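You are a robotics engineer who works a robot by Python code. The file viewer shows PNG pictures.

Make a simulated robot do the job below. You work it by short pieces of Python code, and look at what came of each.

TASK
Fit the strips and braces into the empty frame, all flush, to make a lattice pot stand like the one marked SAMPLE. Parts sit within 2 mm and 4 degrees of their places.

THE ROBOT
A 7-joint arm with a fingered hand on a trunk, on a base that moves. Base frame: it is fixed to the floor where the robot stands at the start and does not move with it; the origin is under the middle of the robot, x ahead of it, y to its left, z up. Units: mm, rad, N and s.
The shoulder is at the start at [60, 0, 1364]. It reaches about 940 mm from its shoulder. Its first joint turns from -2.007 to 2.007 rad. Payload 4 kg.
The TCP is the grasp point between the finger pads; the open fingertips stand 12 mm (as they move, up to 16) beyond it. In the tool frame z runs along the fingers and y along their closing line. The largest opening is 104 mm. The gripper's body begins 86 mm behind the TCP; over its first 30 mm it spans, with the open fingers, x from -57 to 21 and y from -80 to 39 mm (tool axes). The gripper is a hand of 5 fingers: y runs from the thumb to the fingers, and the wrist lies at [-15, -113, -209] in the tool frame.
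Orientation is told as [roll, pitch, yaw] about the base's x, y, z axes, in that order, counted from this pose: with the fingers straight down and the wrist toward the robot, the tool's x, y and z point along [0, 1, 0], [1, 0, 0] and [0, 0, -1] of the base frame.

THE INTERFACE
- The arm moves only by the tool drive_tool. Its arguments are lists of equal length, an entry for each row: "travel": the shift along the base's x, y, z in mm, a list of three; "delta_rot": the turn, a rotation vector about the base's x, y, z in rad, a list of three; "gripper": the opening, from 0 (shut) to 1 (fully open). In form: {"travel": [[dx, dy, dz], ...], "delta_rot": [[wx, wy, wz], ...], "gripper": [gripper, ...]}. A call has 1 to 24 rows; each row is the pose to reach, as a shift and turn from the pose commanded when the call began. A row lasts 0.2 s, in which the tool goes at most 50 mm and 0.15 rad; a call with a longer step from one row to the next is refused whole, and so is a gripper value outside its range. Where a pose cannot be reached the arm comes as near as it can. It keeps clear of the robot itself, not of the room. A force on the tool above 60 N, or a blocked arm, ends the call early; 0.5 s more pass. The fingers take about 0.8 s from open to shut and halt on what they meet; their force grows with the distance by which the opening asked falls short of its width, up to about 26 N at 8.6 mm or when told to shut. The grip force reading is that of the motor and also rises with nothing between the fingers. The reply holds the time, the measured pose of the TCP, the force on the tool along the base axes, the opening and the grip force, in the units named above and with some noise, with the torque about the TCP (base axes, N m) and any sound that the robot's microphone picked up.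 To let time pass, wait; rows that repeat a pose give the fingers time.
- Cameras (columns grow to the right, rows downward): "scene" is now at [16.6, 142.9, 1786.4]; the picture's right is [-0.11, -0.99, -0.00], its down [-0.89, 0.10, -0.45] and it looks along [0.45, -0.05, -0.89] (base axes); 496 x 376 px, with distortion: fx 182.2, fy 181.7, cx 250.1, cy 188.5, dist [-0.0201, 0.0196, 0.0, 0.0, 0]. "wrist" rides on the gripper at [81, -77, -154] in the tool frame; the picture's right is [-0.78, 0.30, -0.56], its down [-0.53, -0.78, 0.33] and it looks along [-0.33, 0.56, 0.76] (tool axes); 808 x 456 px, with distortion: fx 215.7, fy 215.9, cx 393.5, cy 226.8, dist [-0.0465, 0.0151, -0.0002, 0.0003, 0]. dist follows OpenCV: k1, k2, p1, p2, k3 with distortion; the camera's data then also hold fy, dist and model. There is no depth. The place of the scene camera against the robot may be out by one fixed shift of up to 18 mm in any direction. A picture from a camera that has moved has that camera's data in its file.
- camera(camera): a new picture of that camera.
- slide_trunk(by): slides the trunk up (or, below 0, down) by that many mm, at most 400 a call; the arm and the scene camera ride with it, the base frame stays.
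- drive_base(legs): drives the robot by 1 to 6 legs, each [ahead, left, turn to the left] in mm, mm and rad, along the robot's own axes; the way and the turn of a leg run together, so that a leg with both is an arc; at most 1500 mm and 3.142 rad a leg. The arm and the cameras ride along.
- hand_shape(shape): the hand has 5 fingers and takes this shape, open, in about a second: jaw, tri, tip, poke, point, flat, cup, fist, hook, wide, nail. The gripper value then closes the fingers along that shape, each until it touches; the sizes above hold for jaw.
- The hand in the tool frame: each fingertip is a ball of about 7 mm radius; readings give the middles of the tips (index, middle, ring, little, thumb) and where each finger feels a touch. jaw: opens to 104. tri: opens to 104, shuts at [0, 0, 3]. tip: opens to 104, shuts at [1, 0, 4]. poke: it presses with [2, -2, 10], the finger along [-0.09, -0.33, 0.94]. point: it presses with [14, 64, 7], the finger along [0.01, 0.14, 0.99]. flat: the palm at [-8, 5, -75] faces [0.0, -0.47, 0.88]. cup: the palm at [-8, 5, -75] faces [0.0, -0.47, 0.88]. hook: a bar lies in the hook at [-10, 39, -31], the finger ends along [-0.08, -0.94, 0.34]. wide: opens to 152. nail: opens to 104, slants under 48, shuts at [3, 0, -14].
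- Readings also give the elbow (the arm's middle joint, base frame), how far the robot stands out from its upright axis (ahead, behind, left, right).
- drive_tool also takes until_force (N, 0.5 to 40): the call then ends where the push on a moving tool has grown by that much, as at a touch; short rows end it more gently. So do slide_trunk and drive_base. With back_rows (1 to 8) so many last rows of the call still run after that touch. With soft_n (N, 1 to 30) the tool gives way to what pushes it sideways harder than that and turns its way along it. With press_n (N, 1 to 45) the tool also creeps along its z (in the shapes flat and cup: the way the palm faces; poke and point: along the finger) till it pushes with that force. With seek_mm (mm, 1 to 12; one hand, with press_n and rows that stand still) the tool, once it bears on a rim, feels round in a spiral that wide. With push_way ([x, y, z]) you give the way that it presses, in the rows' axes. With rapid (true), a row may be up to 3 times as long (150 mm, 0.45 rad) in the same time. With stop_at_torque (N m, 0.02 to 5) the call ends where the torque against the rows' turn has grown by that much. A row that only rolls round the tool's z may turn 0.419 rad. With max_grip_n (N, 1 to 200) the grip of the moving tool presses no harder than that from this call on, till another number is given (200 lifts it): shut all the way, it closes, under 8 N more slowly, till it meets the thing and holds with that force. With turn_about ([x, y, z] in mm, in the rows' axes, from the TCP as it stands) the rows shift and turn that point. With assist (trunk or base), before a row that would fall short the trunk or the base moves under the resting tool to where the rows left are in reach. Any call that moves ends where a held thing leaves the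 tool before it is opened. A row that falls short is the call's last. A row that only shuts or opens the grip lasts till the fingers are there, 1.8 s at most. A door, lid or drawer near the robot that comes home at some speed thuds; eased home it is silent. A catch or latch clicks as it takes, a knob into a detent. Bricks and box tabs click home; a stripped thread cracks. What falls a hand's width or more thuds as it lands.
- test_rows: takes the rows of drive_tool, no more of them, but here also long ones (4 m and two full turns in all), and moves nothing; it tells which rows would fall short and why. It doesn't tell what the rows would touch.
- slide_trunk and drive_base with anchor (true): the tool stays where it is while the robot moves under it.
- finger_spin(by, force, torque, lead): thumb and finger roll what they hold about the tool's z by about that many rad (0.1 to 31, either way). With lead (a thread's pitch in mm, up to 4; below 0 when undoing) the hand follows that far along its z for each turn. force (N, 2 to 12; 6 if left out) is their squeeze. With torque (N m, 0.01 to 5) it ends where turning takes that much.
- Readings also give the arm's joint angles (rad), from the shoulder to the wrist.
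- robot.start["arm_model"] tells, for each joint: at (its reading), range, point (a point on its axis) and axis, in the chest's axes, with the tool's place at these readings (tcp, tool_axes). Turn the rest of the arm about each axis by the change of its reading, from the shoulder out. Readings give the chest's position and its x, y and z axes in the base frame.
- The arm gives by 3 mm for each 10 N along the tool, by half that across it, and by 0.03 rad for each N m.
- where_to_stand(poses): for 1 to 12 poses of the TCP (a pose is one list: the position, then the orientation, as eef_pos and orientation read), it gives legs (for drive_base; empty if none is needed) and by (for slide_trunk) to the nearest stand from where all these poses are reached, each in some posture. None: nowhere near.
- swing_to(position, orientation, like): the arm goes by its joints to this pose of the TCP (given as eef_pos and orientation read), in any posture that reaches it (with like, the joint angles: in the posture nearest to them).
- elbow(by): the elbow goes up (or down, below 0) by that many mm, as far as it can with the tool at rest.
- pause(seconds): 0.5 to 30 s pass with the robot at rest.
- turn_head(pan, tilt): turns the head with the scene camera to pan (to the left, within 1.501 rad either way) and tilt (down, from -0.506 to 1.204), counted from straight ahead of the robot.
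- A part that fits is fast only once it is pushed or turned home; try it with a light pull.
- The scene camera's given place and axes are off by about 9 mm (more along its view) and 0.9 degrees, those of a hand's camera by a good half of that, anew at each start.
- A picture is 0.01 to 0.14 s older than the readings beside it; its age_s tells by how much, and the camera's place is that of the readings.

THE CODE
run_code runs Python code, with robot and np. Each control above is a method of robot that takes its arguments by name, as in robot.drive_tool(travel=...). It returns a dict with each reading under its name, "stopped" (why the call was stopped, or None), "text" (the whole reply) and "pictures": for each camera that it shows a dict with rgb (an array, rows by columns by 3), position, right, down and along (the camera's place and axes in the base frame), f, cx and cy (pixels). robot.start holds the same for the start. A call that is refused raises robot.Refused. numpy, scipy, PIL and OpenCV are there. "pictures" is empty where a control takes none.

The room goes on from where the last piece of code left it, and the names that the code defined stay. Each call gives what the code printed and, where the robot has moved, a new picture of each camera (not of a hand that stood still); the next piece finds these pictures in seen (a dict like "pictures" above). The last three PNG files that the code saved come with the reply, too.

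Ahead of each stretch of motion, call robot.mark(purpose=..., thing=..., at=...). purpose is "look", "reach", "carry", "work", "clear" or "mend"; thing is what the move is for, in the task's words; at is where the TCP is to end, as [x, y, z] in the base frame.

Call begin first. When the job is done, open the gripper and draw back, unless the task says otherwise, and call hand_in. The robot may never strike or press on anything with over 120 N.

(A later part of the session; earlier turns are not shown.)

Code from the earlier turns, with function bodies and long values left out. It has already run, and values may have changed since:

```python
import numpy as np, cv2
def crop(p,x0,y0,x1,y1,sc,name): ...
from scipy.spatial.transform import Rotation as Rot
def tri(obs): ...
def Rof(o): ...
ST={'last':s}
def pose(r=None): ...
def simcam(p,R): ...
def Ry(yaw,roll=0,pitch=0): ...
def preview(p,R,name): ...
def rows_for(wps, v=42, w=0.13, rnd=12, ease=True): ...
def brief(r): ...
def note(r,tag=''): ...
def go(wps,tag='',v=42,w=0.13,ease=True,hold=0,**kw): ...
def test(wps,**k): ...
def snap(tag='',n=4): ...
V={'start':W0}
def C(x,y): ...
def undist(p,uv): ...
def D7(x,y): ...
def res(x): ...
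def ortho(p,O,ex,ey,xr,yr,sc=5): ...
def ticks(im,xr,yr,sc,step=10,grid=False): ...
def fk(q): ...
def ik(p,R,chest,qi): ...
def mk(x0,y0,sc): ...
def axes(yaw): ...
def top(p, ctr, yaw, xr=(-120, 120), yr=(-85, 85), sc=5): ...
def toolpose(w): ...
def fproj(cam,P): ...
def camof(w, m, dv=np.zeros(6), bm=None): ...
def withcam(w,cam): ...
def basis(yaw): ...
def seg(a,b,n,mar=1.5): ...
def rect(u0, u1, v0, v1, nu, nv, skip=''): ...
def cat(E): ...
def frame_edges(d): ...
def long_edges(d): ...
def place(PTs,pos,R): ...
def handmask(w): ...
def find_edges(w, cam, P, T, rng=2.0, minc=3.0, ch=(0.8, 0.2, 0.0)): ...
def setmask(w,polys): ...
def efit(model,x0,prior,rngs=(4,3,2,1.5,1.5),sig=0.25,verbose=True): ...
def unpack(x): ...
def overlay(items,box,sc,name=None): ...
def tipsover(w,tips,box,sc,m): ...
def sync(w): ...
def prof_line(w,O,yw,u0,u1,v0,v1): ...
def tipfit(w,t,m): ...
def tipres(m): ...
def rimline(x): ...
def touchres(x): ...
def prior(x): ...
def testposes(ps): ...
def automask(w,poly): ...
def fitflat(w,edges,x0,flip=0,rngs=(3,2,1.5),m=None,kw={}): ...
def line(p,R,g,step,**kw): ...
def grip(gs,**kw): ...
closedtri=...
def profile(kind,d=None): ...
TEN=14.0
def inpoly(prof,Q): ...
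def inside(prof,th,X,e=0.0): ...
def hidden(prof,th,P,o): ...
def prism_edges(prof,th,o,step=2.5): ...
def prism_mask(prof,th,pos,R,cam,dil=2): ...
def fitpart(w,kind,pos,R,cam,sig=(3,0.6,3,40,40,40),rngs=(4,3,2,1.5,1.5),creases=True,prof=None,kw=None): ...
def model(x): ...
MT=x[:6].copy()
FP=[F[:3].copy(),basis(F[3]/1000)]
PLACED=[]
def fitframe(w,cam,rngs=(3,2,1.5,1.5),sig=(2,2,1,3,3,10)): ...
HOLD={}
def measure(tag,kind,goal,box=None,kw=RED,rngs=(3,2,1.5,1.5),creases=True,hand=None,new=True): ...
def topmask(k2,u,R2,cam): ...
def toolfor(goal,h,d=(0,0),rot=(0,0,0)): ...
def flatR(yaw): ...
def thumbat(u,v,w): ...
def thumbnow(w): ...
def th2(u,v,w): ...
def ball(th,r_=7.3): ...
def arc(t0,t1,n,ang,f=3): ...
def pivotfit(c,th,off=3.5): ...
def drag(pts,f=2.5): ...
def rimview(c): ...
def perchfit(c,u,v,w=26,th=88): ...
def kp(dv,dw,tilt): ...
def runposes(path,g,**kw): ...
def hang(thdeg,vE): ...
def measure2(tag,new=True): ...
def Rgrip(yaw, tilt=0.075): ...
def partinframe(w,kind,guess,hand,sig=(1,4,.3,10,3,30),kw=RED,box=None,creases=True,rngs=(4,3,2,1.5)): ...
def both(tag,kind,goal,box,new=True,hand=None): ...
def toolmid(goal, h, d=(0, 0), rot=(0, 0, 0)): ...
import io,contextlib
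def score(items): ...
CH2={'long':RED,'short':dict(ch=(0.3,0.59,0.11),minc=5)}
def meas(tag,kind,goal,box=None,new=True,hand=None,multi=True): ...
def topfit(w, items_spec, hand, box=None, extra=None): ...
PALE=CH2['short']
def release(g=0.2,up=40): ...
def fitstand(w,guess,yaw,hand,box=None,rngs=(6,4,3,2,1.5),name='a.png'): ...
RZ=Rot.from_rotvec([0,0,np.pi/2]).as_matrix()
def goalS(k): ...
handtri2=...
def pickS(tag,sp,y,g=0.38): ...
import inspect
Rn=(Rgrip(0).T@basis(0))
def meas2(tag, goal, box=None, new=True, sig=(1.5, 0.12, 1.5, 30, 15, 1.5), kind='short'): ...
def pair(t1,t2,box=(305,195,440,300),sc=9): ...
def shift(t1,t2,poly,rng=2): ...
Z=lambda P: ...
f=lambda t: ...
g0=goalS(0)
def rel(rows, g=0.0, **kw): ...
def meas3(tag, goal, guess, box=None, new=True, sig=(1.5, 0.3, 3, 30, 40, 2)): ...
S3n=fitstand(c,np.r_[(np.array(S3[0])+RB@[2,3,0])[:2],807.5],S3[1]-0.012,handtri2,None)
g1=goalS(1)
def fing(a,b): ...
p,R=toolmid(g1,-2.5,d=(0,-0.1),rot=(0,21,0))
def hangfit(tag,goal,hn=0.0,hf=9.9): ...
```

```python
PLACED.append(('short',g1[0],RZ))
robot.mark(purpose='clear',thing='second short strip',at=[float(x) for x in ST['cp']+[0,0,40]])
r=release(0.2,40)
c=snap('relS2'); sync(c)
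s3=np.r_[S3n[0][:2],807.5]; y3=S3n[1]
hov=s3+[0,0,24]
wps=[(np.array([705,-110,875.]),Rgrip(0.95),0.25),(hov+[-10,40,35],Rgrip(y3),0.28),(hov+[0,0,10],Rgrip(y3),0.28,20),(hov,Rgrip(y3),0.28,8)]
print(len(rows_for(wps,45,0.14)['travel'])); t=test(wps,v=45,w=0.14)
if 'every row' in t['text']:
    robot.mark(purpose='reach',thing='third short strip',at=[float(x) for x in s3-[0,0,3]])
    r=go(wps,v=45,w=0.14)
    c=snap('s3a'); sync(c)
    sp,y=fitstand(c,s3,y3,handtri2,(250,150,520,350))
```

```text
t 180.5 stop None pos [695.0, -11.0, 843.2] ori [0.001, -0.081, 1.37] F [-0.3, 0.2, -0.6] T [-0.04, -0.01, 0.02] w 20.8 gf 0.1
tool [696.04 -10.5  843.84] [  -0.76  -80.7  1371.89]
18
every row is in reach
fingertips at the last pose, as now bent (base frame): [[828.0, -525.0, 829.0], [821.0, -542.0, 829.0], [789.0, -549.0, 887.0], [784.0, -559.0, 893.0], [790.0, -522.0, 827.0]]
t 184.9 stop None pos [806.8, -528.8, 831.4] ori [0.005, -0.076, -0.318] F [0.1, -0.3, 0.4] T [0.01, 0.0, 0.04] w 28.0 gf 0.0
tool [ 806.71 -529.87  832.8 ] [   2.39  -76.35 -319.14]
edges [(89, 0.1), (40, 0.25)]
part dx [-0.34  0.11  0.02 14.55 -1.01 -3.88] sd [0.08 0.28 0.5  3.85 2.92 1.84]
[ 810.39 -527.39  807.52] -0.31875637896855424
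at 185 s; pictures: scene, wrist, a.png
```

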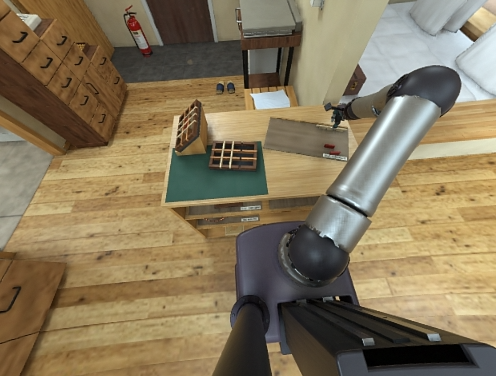

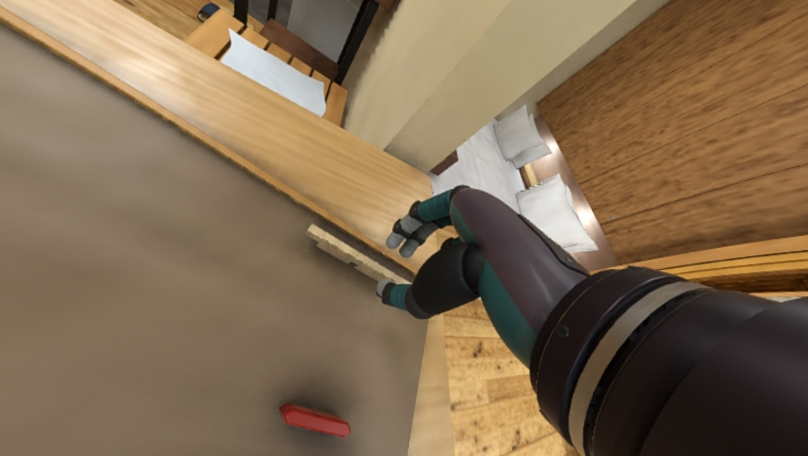

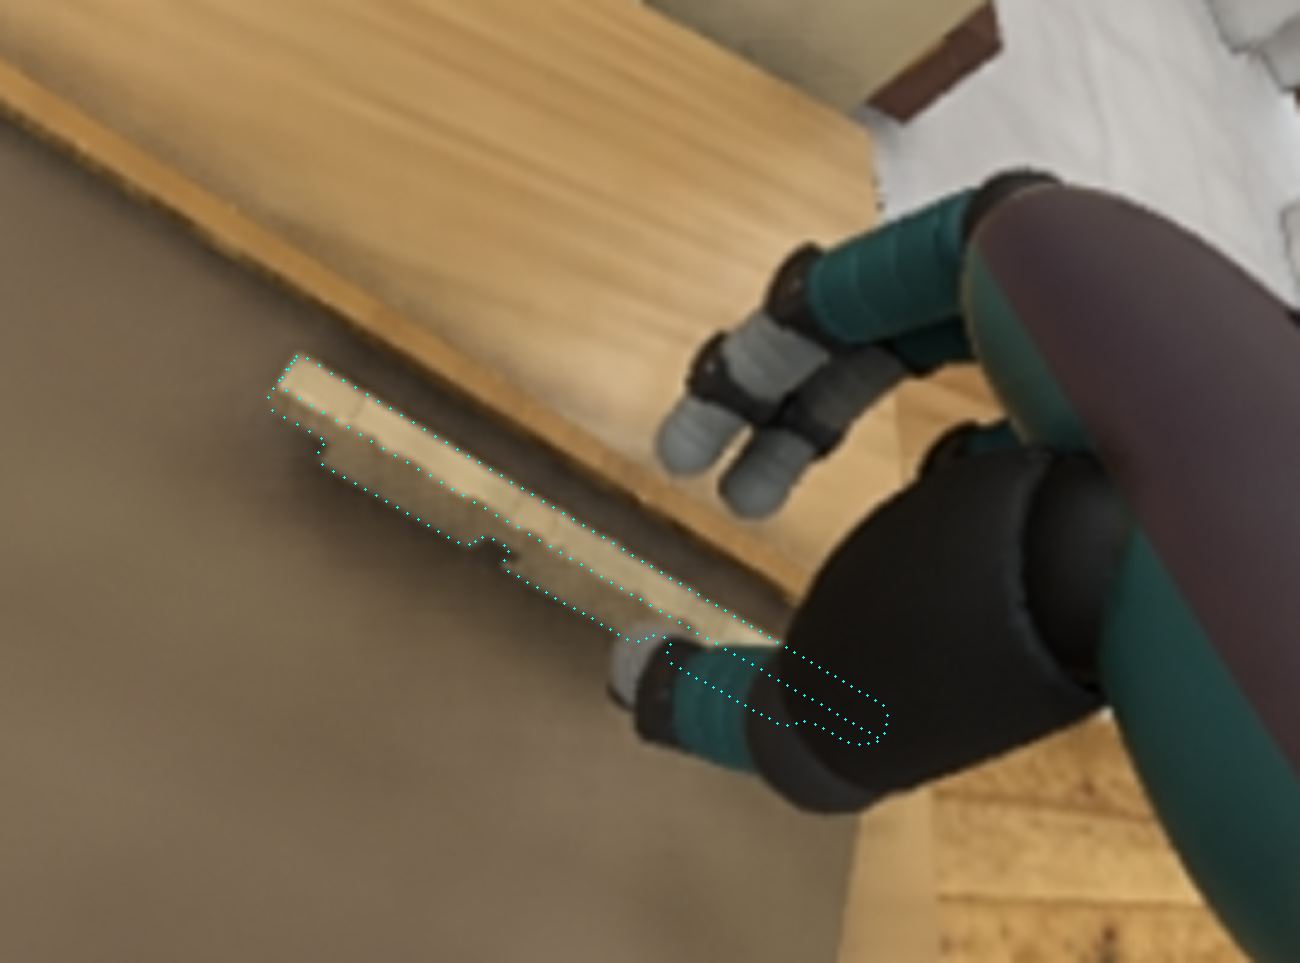

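```python
src=inspect.getsource(pickS).replace('g=0.38)','g=0.38,z=804.0)').replace('sp[:2],804.0]','sp[:2],z]').replace('[0.22,0.14,0.08,0.0]','[0.2,0.14,0.08,0.0]')
exec(src)
r,sp2,yy2=pickS('s3',sp,y,g=0.28,z=804.8)
```

```text
t 187.3 stop None pos [810.9, -525.6, 803.0] ori [0.005, -0.076, -0.318] F [-0.2, -0.1, -0.5] T [-0.01, -0.01, 0.0] w 28.0 gf 0.1
tool [ 812.59 -526.4   803.69] [   1.98  -77.01 -319.93]
wanted [ 809.94 -526.83  804.8 ] None
edges [(82, 0.1), (39, 0.2)]
part dx [ 0.19  0.64  0.32 26.02 -2.25 -2.79] sd [0.09 0.25 0.4  3.61 2.88 1.99]
[ 810.93 -527.77  807.84] -0.3215795630911601
in tool [-1.81 -0.83 -4.23]
t 189.3 stop None pos [810.8, -525.8, 803.0] ori [0.005, -0.076, -0.318] F [-0.2, -0.2, -0.8] T [0.01, -0.01, -0.02] w 12.8 gf 17.2
[[9.2, 5.5, 1.4], [-9.5, 5.4, 1.9], None, None, [-0.3, -2.2, 1.0]] [[8.1, 11.1, 3.6], [-9.8, 10.2, 2.5], [-24.5, -5.6, -62.4], [-34.6, -7.2, -68.4], [0.8, -7.6, 0.8]]
tool [ 812.59 -526.58  803.67] [   2.27  -77.1  -320.22]
edges [(7, 0.23), (9, 0.18)]
part dx [ -0.2    0.67   0.03 -85.44  -0.44  -8.39] sd [ 0.1   0.27  0.4  28.69  2.98  2.74]
in hand [-1.44 -0.21 -4.24] [-87.52  -2.65 -10.01]
at 189 s; pictures: scene, wrist, a.png
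```

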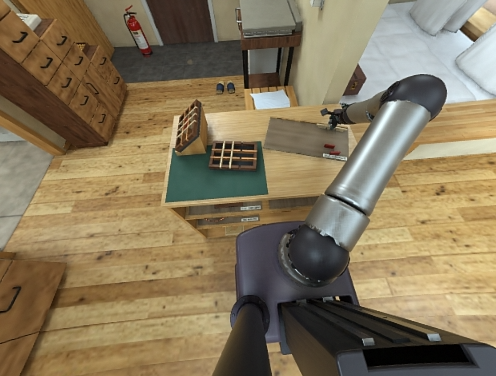

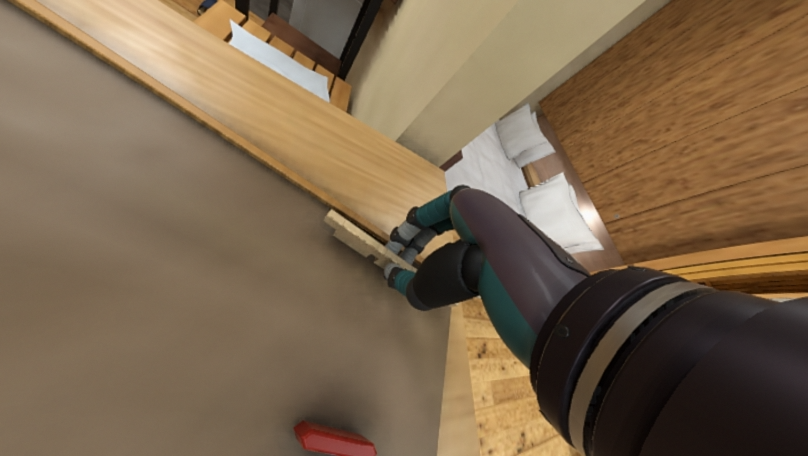

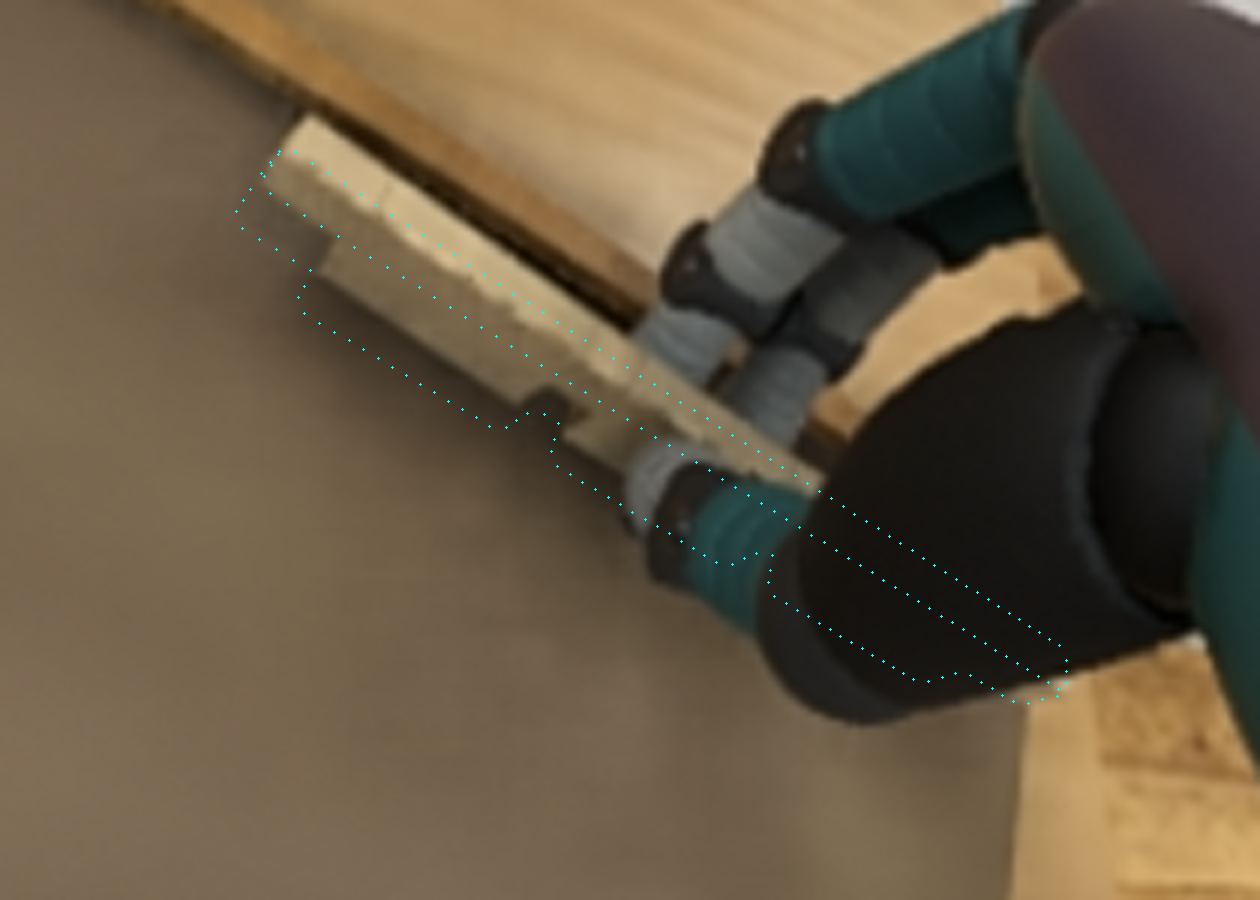

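```python
c=V['s3c']; setmask(c,closedtri); a,b=toolpose(c); cam=camof(c,MT); res=[]
for dy in(2.5,4.5):
  for yz in(-40,-70,-100):
    for ro in (20,-80):
      with contextlib.redirect_stdout(io.StringIO()):
        pos,R,it=fitpart(c,'short',sp2+basis(yy2)@[0,dy,0.3],basis(yy2+yz/1000)@Rot.from_rotvec([ro/1000,0,0]).as_matrix(),cam,sig=(2,3,0.3,90,3,40),rngs=(4,3,2,1.5),kw=PALE)
      res.append((score(it),pos,R,it))
res.sort(key=lambda t:-t[0])
for s,pos,R,it in res[:4]: print(round(s),b.T@(pos-a),1000*Rot.from_matrix(Rn.T@b.T@R).as_rotvec(),pos)
s,pos,R,it=res[0]; HOLD.update(p=b.T@(pos-a),R=b.T@R); overlay(it,(280,190,490,340),6,'a.png')
```

```text
82 [-1.77  2.8  -4.42] [-24.03  -3.24 -51.38] [ 814.36 -529.04  808.29]
81 [-1.76  2.8  -4.42] [-24.45  -2.12 -50.9 ] [ 814.37 -529.03  808.29]
81 [-1.76  2.87 -4.3 ] [-24.66  -3.35 -51.64] [ 814.44 -529.05  808.18]
81 [-1.77  2.84 -4.32] [-23.93  -2.02 -51.16] [ 814.4  -529.06  808.19]
at 189 s; pictures: a.png
```

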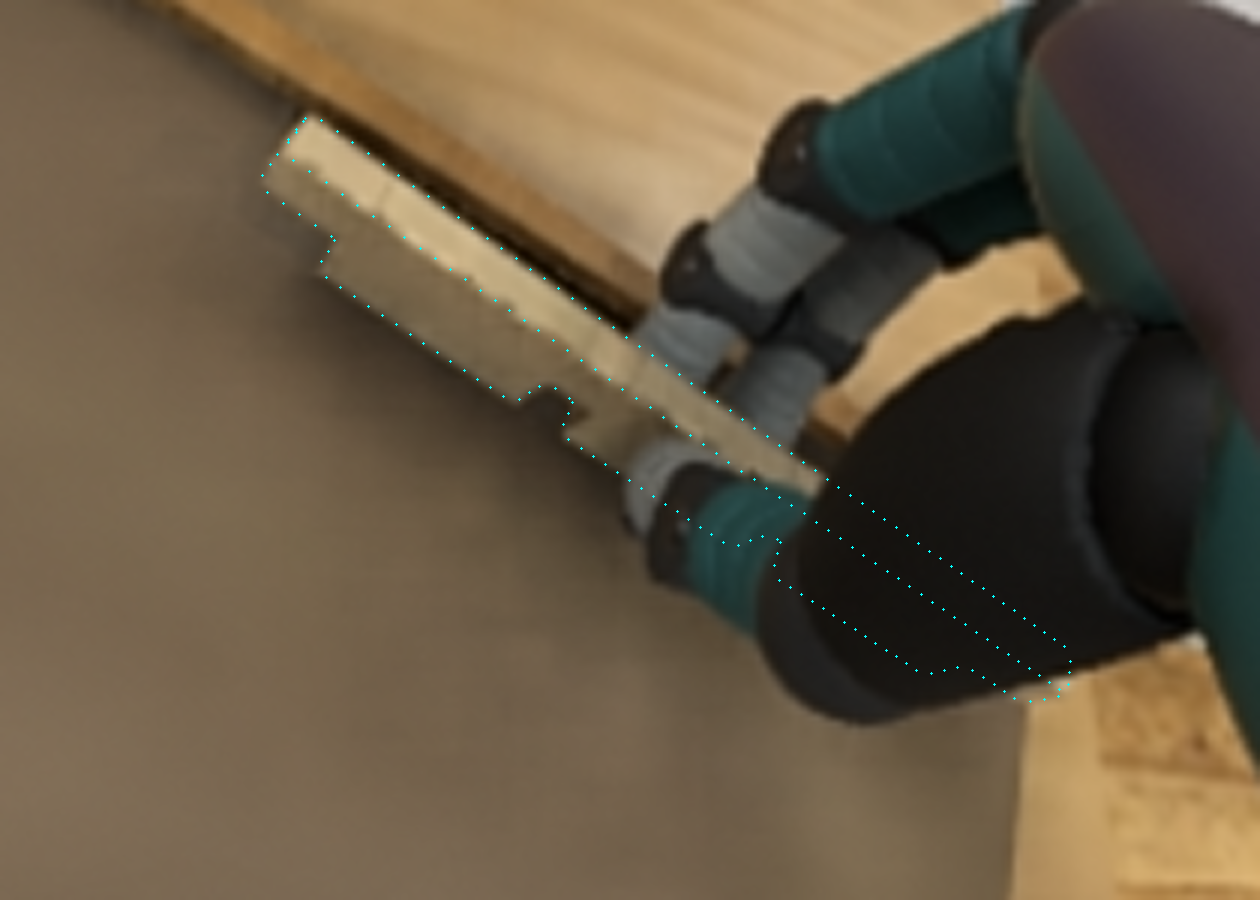

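```python
HOLD['f']=(FP[0]+FP[1]@[-0.9,-0.6,0.2],FP[1]); HOLD['p']=HOLD['p']+[0.5,0,0]; HP=dict(p=HOLD['p'].copy(),R=HOLD['R'].copy())
g2=goalS(2)
pT,RT=toolmid(g2,26,rot=(0,18,0))
p0=ST['cp'].copy(); R_0=ST['cR']
wps=[(p0+[0,0,30],R_0,0.0,14),(np.array([720,-290,872.]),Rgrip(0.4),0.0),(pT+[0,-3,18],RT,0.0),(pT,RT,0.0,9)]
t=test(wps,v=45,w=0.135); print(len(rows_for(wps,45,0.135)['travel']))
if 'every row' in t['text']:
    robot.mark(purpose='carry',thing='third short strip',at=[float(x) for x in (pT-[0,0,26])])
    r=go(wps,v=45,w=0.135)
    e,er=meas2('s3d',g2,box=(260,170,480,340),sig=(1.5,0.2,1.5,30,3,30))
    fing('s3c','s3d')
```

```text
every row is in reach
fingertips at the last pose, as now bent (base frame): [[678.0, -42.0, 831.0], [695.0, -45.0, 832.0], [708.0, -70.0, 895.0], [719.0, -73.0, 901.0], [683.0, -61.0, 831.0]]
20
t 194.6 stop None pos [682.4, -53.9, 833.2] ori [0.007, -0.119, 1.465] F [-0.3, -0.4, -0.4] T [0.0, 0.03, -0.01] w 11.8 gf 15.5
tool [683.6  -53.44 832.96] [   4.28 -119.21 1464.52]
edges [(123, 0.2)]
frame dx [ 0.13 -0.96  0.41 -0.22  1.38 -0.37] sd [0.06 0.05 0.13 1.71 1.08 0.63]
score 0 OFF [-2.78 -2.53 26.04] rot [-1.69  9.13 -4.03] | tenons [-3.15 -2.54 26.16] [-2.6  -2.54 25.92] | moved in hand [-0.36 -0.05 -0.16] [-9.48 -0.84 -7.11]
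('index', array([0.95, 0.7 , 0.5 ])) ('mid', array([ 0.68, -0.1 ,  0.1 ])) ('thumb', array([ 0.93, -0.1 , -0.4 ]))
at 195 s; pictures: scene, wrist, a.png
```

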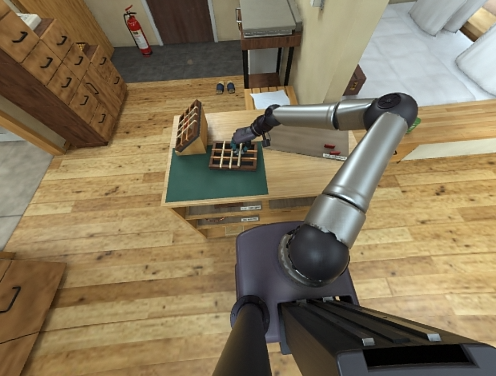

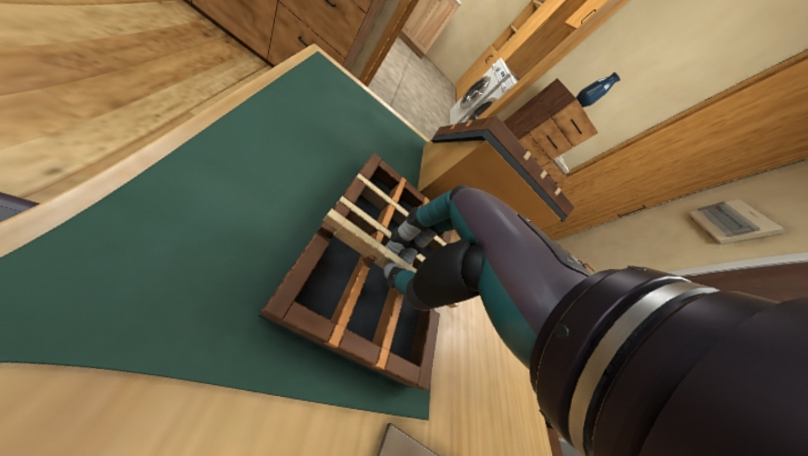

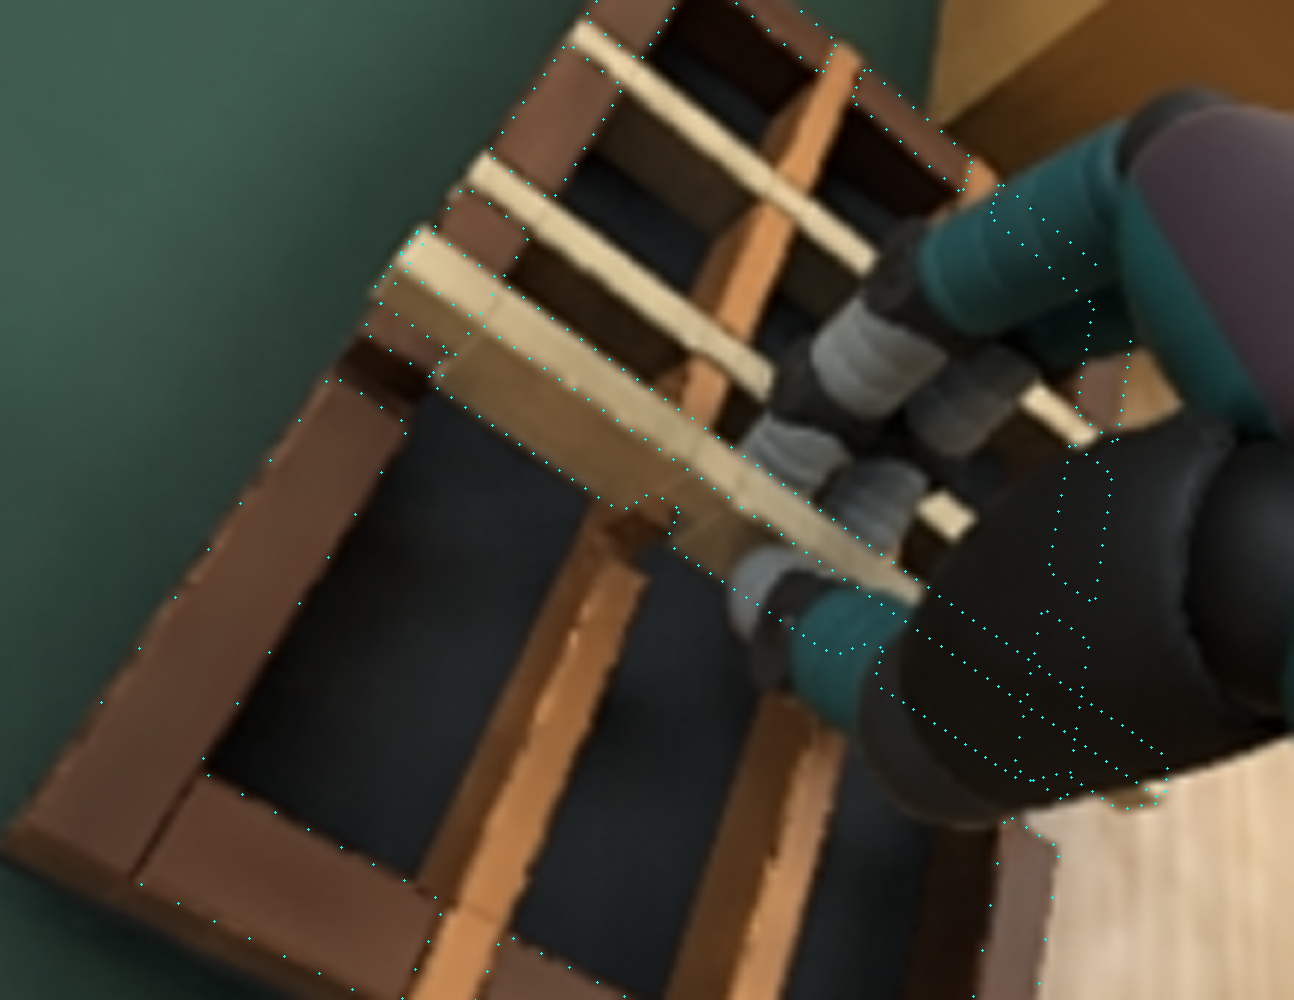

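```python
HP=dict(p=HOLD['p'].copy(),R=HOLD['R'].copy())
p,R=toolmid(g2,22.3,rot=(0,18,0)); print(p-ST['cp'])
r=line(p,R,0.0,1.4,first=3,until_force=3)
e,er=meas2('s3e',g2,box=(260,170,480,340),sig=(1.5,0.2,1.5,30,3,30))
fing('s3d','s3e')
```

```text
[ 2.04 -3.29 -3.77]
t 195.7 stop None pos [686.2, -56.5, 827.9] ori [0.002, -0.127, 1.474] F [0.9, 0.6, 0.3] T [-0.01, 0.04, 0.02] w 11.8 gf 15.8
tool [688.16 -55.56 827.72] [   0.26 -128.02 1473.53]
edges [(120, 0.17)]
frame dx [-1.28 -0.32  0.22 -1.76 -0.73 -1.51] sd [0.07 0.04 0.14 1.81 1.15 0.57]
score 0 OFF [ 0.24  1.7  21.06] rot [ 4.42 26.64  5.2 ] | tenons [ 0.32  1.74 20.75] [-0.38  1.74 21.37] | moved in hand [-0.04 -0.14 -0.13] [ 6.37 -1.2  -0.46]
('index', array([ 0.99, -0.  ,  0.1 ])) ('mid', array([ 0.96, -0.1 , -0.1 ])) ('thumb', array([ 1., -0., -0.]))
at 196 s; pictures: scene, wrist, a.png
```

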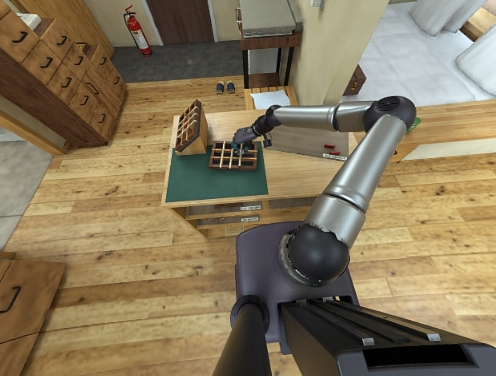

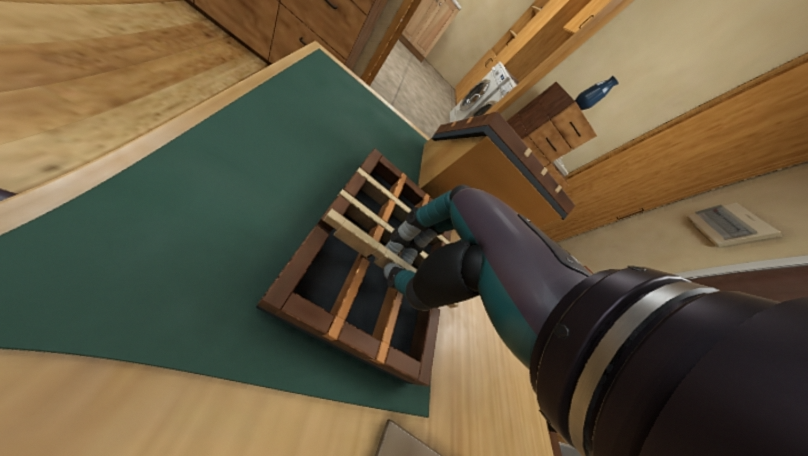

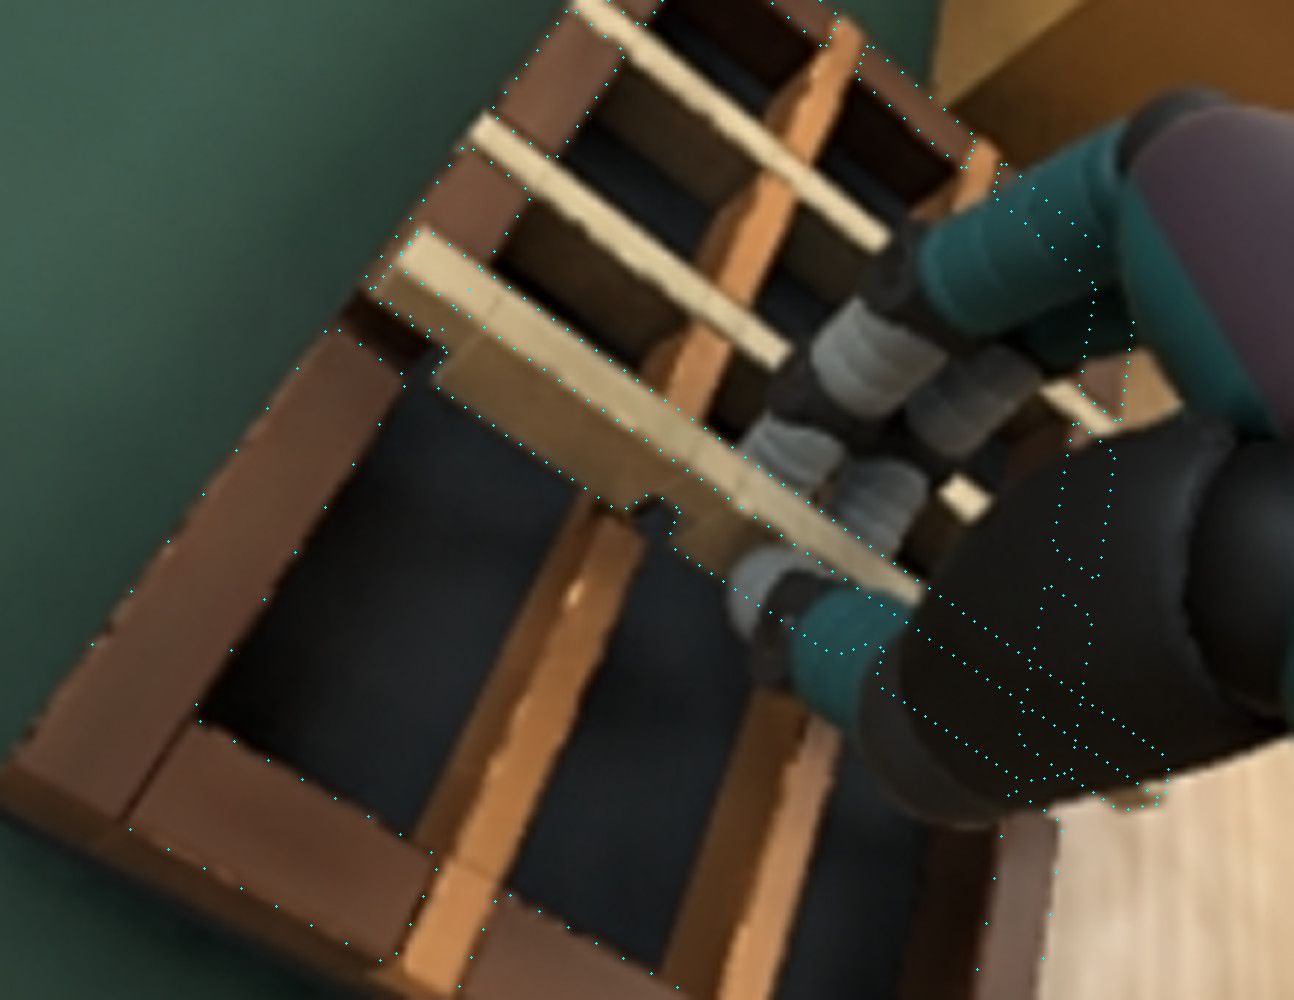

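```python
HP=dict(p=HOLD['p'].copy(),R=HOLD['R'].copy())
path=[toolmid(g2,h,d=(0,v),rot=(0,22,0)) for h,v in[(21,0.6),(20.8,0),(20.2,0),(19,0),(17.5,0),(16,0),(14.5,0),(13.3,0),(12.6,0)]]
r=runposes(path,0.0,until_force=3)
e,er=meas2('s3f',g2,box=(260,170,480,340),sig=(1.5,0.2,1.5,30,3,30))
fing('s3e','s3f')
```

```text
t 197.9 stop None pos [685.4, -57.8, 819.3] ori [0.001, -0.119, 1.464] F [-0.1, -0.2, 0.3] T [0.0, -0.01, -0.01] w 10.9 gf 15.5
tool [688.15 -56.58 820.22] [   1.13 -119.35 1463.67]
edges [(122, 0.21)]
frame dx [-0.51  1.27  0.42 -0.31 -0.53 -2.63] sd [0.07 0.05 0.13 1.95 1.23 0.6 ]
score 0 OFF [ 0.42  0.39 12.84] rot [ 3.74 40.97 -2.43] | tenons [-0.16  0.43 12.6 ] [ 0.18  0.43 13.1 ] | moved in hand [-0.03 -0.06  0.51] [23.24 -0.97  1.  ]
('index', array([ 0.98, -0.1 , -0.1 ])) ('mid', array([ 0.97, -0.  , -0.1 ])) ('thumb', array([ 0.98,  0.1 , -0.3 ]))
at 198 s; pictures: scene, wrist, a.png
```

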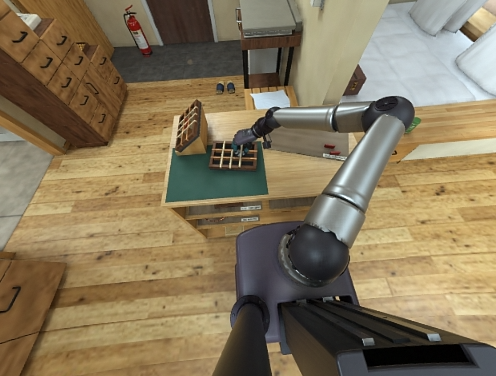

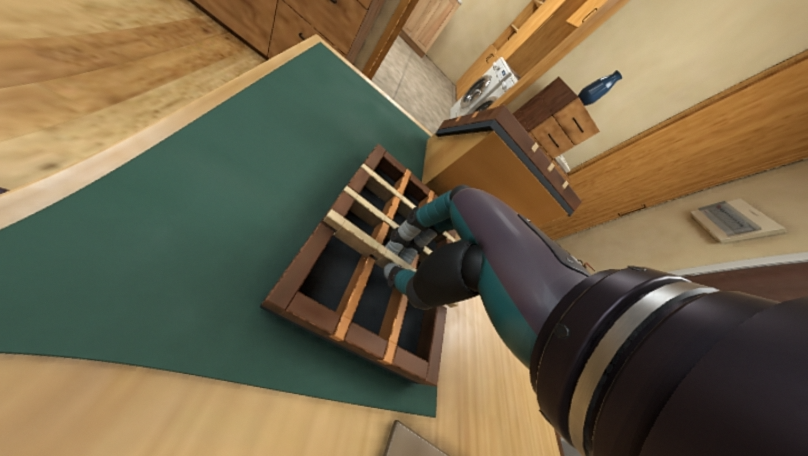

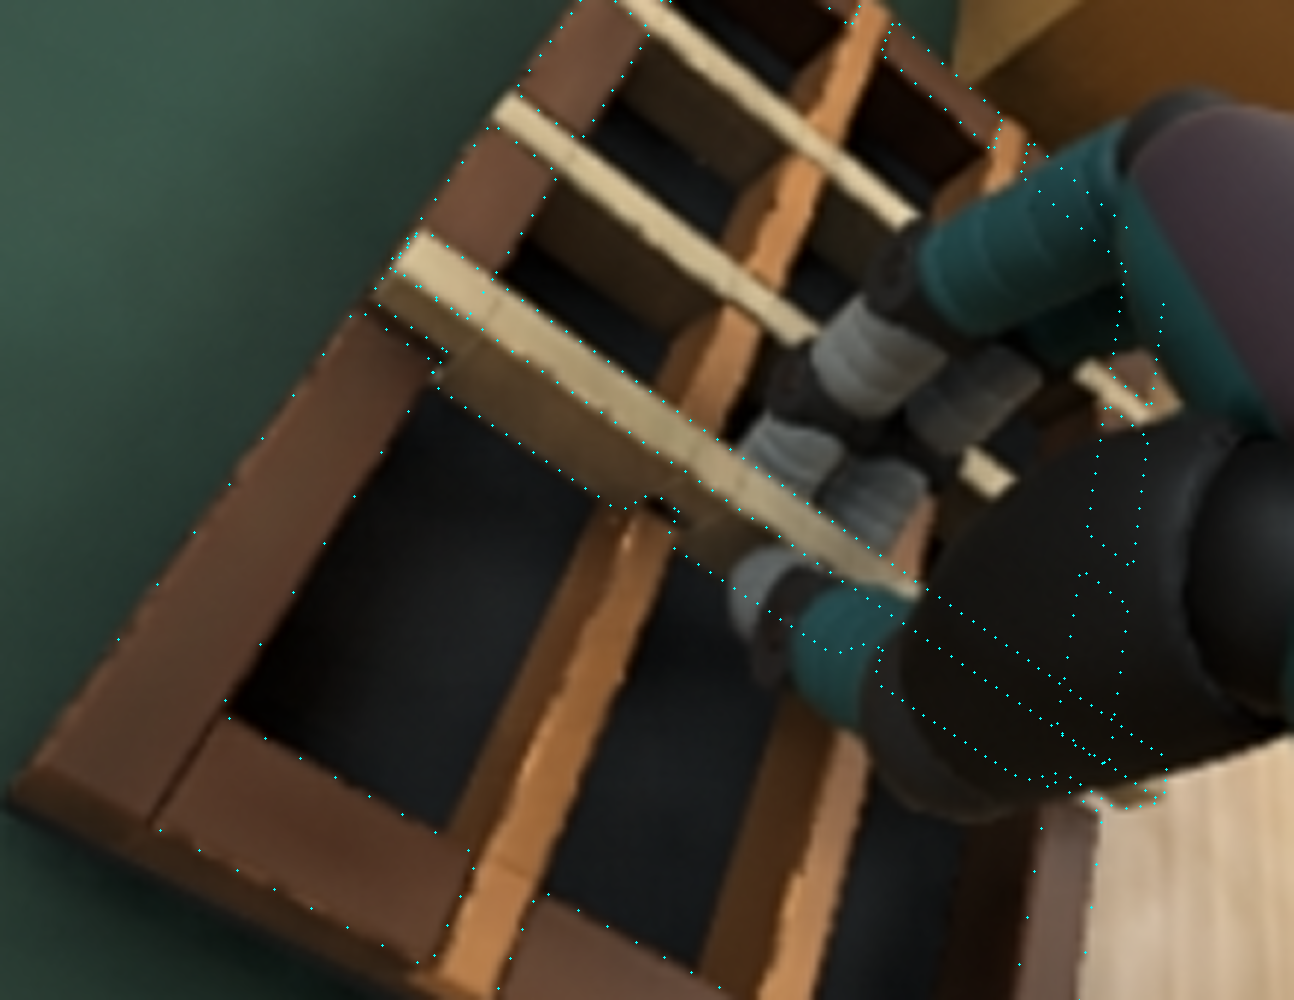

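```python
HP=dict(p=HOLD['p'].copy(),R=HOLD['R'].copy())
p,R=toolmid(g2,-2.5,d=(0,-0.5),rot=(0,32,0)); print(p-ST['cp'])
r=line(p,R,0.0,1.2,first=1,until_force=5)
meas3('s3g',g2,[(0.5,0),(3,40),(5.5,80),(5.5,-80),(10,0)],box=(280,185,480,335))
```

```text
[ -0.89   0.19 -15.32]
t 200.5 stop stopped in row 10: the force on the tool changed by as much as was asked; the commanded pose now lies on the row's line, as far along as the tool got pos [684.9, -56.5, 812.3] ori [0.003, -0.109, 1.466] F [1.7, 0.5, 0.7] T [0.0, 0.0, -0.03] w 10.6 gf 16.2
tool [686.02 -57.33 812.01] [   3.49 -110.62 1464.07]
edges [(119, 0.19)]
frame dx [ 0.66 -0.18  0.47 -0.85 -3.8  -1.23] sd [0.07 0.04 0.12 1.85 1.14 0.56]
score 77 OFF [0.29 0.42 4.44] [-67.21  32.71  -0.96] tenons [-0.03 -0.09  9.08] [-0.05 -0.4  -0.14] in hand [-2.3   2.54 -4.2 ]
at 200 s; pictures: scene, wrist, a.png
```

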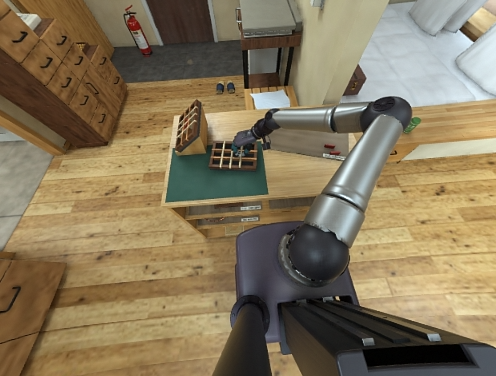

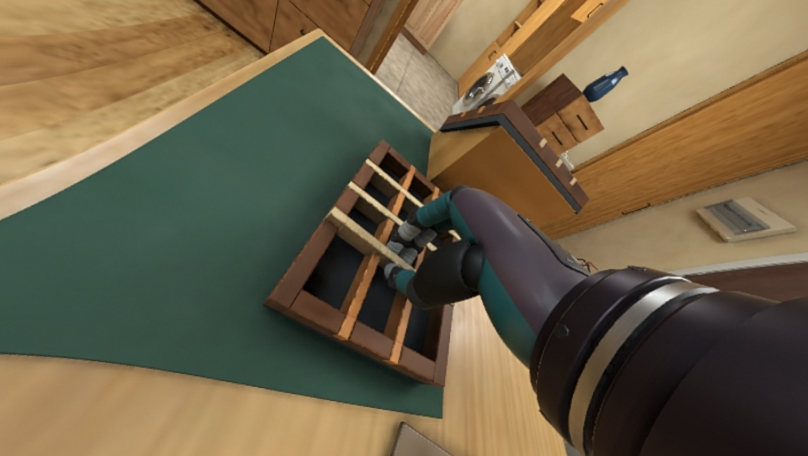

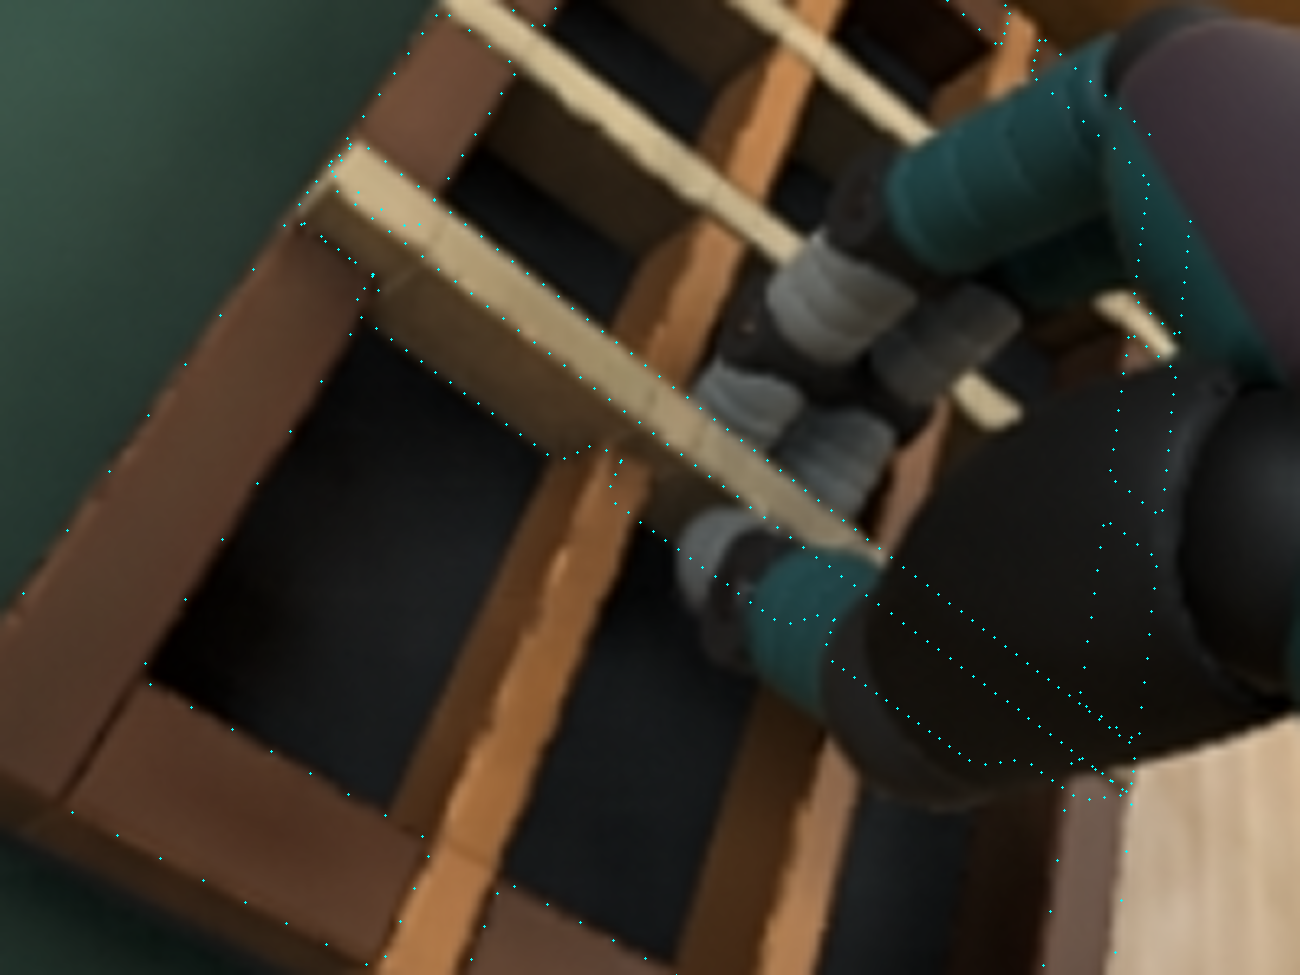

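```python
w=V['s3g']; cam=camof(w,MT); fp,fR=HOLD['f']; setmask(w,closedtri)
for hn in(9.3,9.9):
    pit=-hn/137; h=-pit*75
    with contextlib.redirect_stdout(io.StringIO()):
        pos,R,it=fitpart(w,'short',fp+fR@(g2[0]+[0.3,0.5,h]),fR@Rot.from_rotvec([pit,0.025,0]).as_matrix()@RZ,cam,sig=(1.5,1.5,0.05,30,0.5,30),rngs=(2.5,1.5,1.2),kw=CH2['short'])
    print('score %.0f'%score(it),'OFF',fR.T@(pos-fp)-g2[0],1000*Rot.from_matrix(fR.T@R@RZ.T).as_rotvec(),'tenons',*[fR.T@(pos+R@[sg*68.6,0,-10]-fp)-(g2[0]+RZ@[sg*68.6,0,-10]) for sg in(-1,1)],'near foot',fR.T@(pos+R@[-61.65,0,-19.5]-fp)-g2[0])
crop(w,315,198,365,248,20,'a.png')
```

```text
score 75 OFF [0.73 0.36 5.09] [-67.86  35.8    0.2 ] tenons [ 0.47 -0.16  9.77] [ 0.28 -0.48  0.47] near foot [  0.12 -62.47 -10.18]
score 75 OFF [0.98 0.35 5.41] [-72.18  39.6    3.48] tenons [ 0.92 -0.19 10.38] [ 0.25 -0.55  0.5 ] near foot [  0.51 -62.54  -9.58]
at 200 s; pictures: a.png
```

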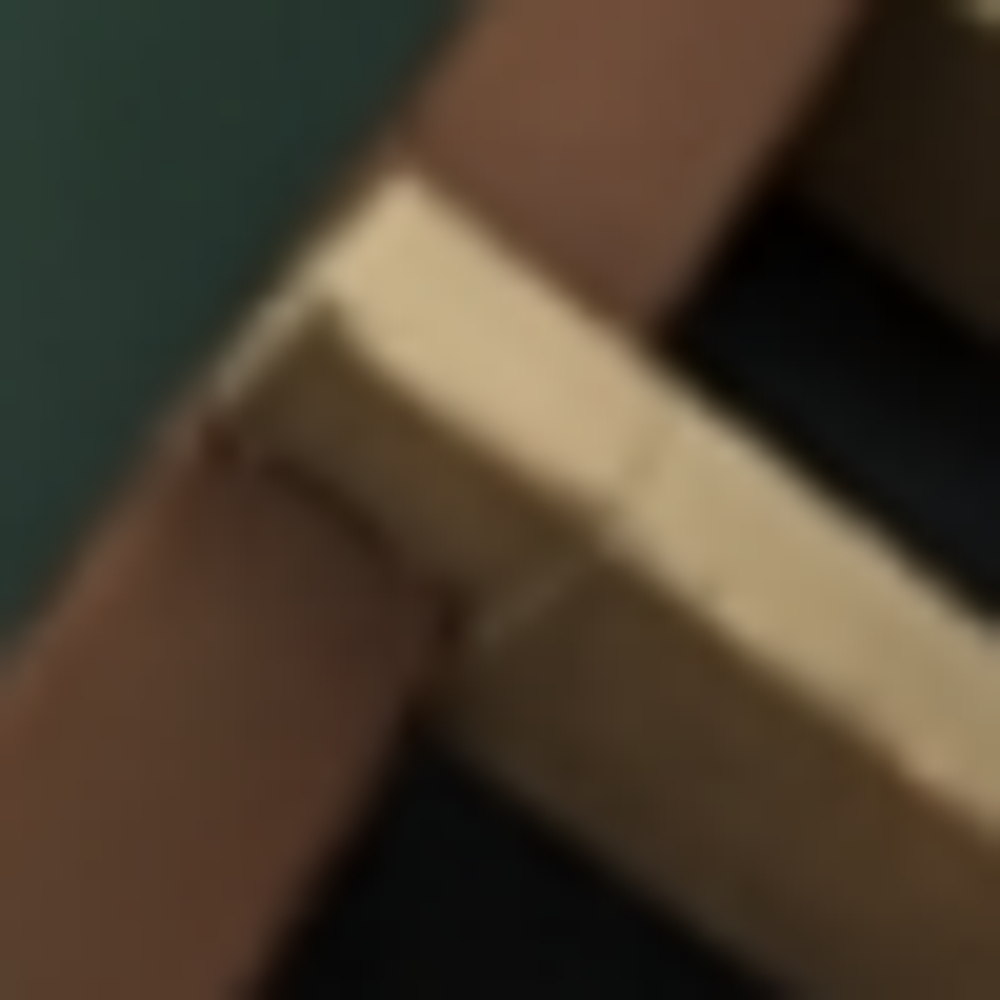

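```python
robot.mark(purpose='work',thing='third short strip',at=[float(x) for x in ST['cp']+[1,0,-6]])
r=rel([(-0.2,0.9,0.3,-3),(-0.5,1.8,0,-6),(-0.6,1.9,-1,-8),(-0.6,1.9,-2,-8),(-0.5,1.8,-3,-8),(-0.4,1.6,-4,-6),(-0.3,1.4,-5,-5),(-0.3,1.3,-6,-5),(-0.3,1.2,-7,-5)],until_force=8)
meas3('s3h',g2,[(0.5,0),(3,-40),(5.5,-80)],box=(280,185,480,335))
```

```text
t 202.5 stop None pos [684.3, -56.3, 807.0] ori [0.006, -0.109, 1.456] F [-0.1, 0.0, 4.6] T [0.02, 0.01, -0.01] w 10.6 gf 16.3
tool [687.16 -56.96 807.03] [   5.92 -112.91 1457.3 ]
edges [(123, 0.2)]
frame dx [-0.16  0.88  0.73  0.66 -0.41 -1.33] sd [0.06 0.05 0.11 1.77 1.04 0.54]
score 63 OFF [-0.25 -0.06 -0.81] [ 3.45 29.41  0.35] tenons [-0.53 -0.02 -1.04] [-0.57 -0.02 -0.57] in hand [-1.83  3.36 -3.99]
at 203 s; pictures: scene, wrist, a.png
```

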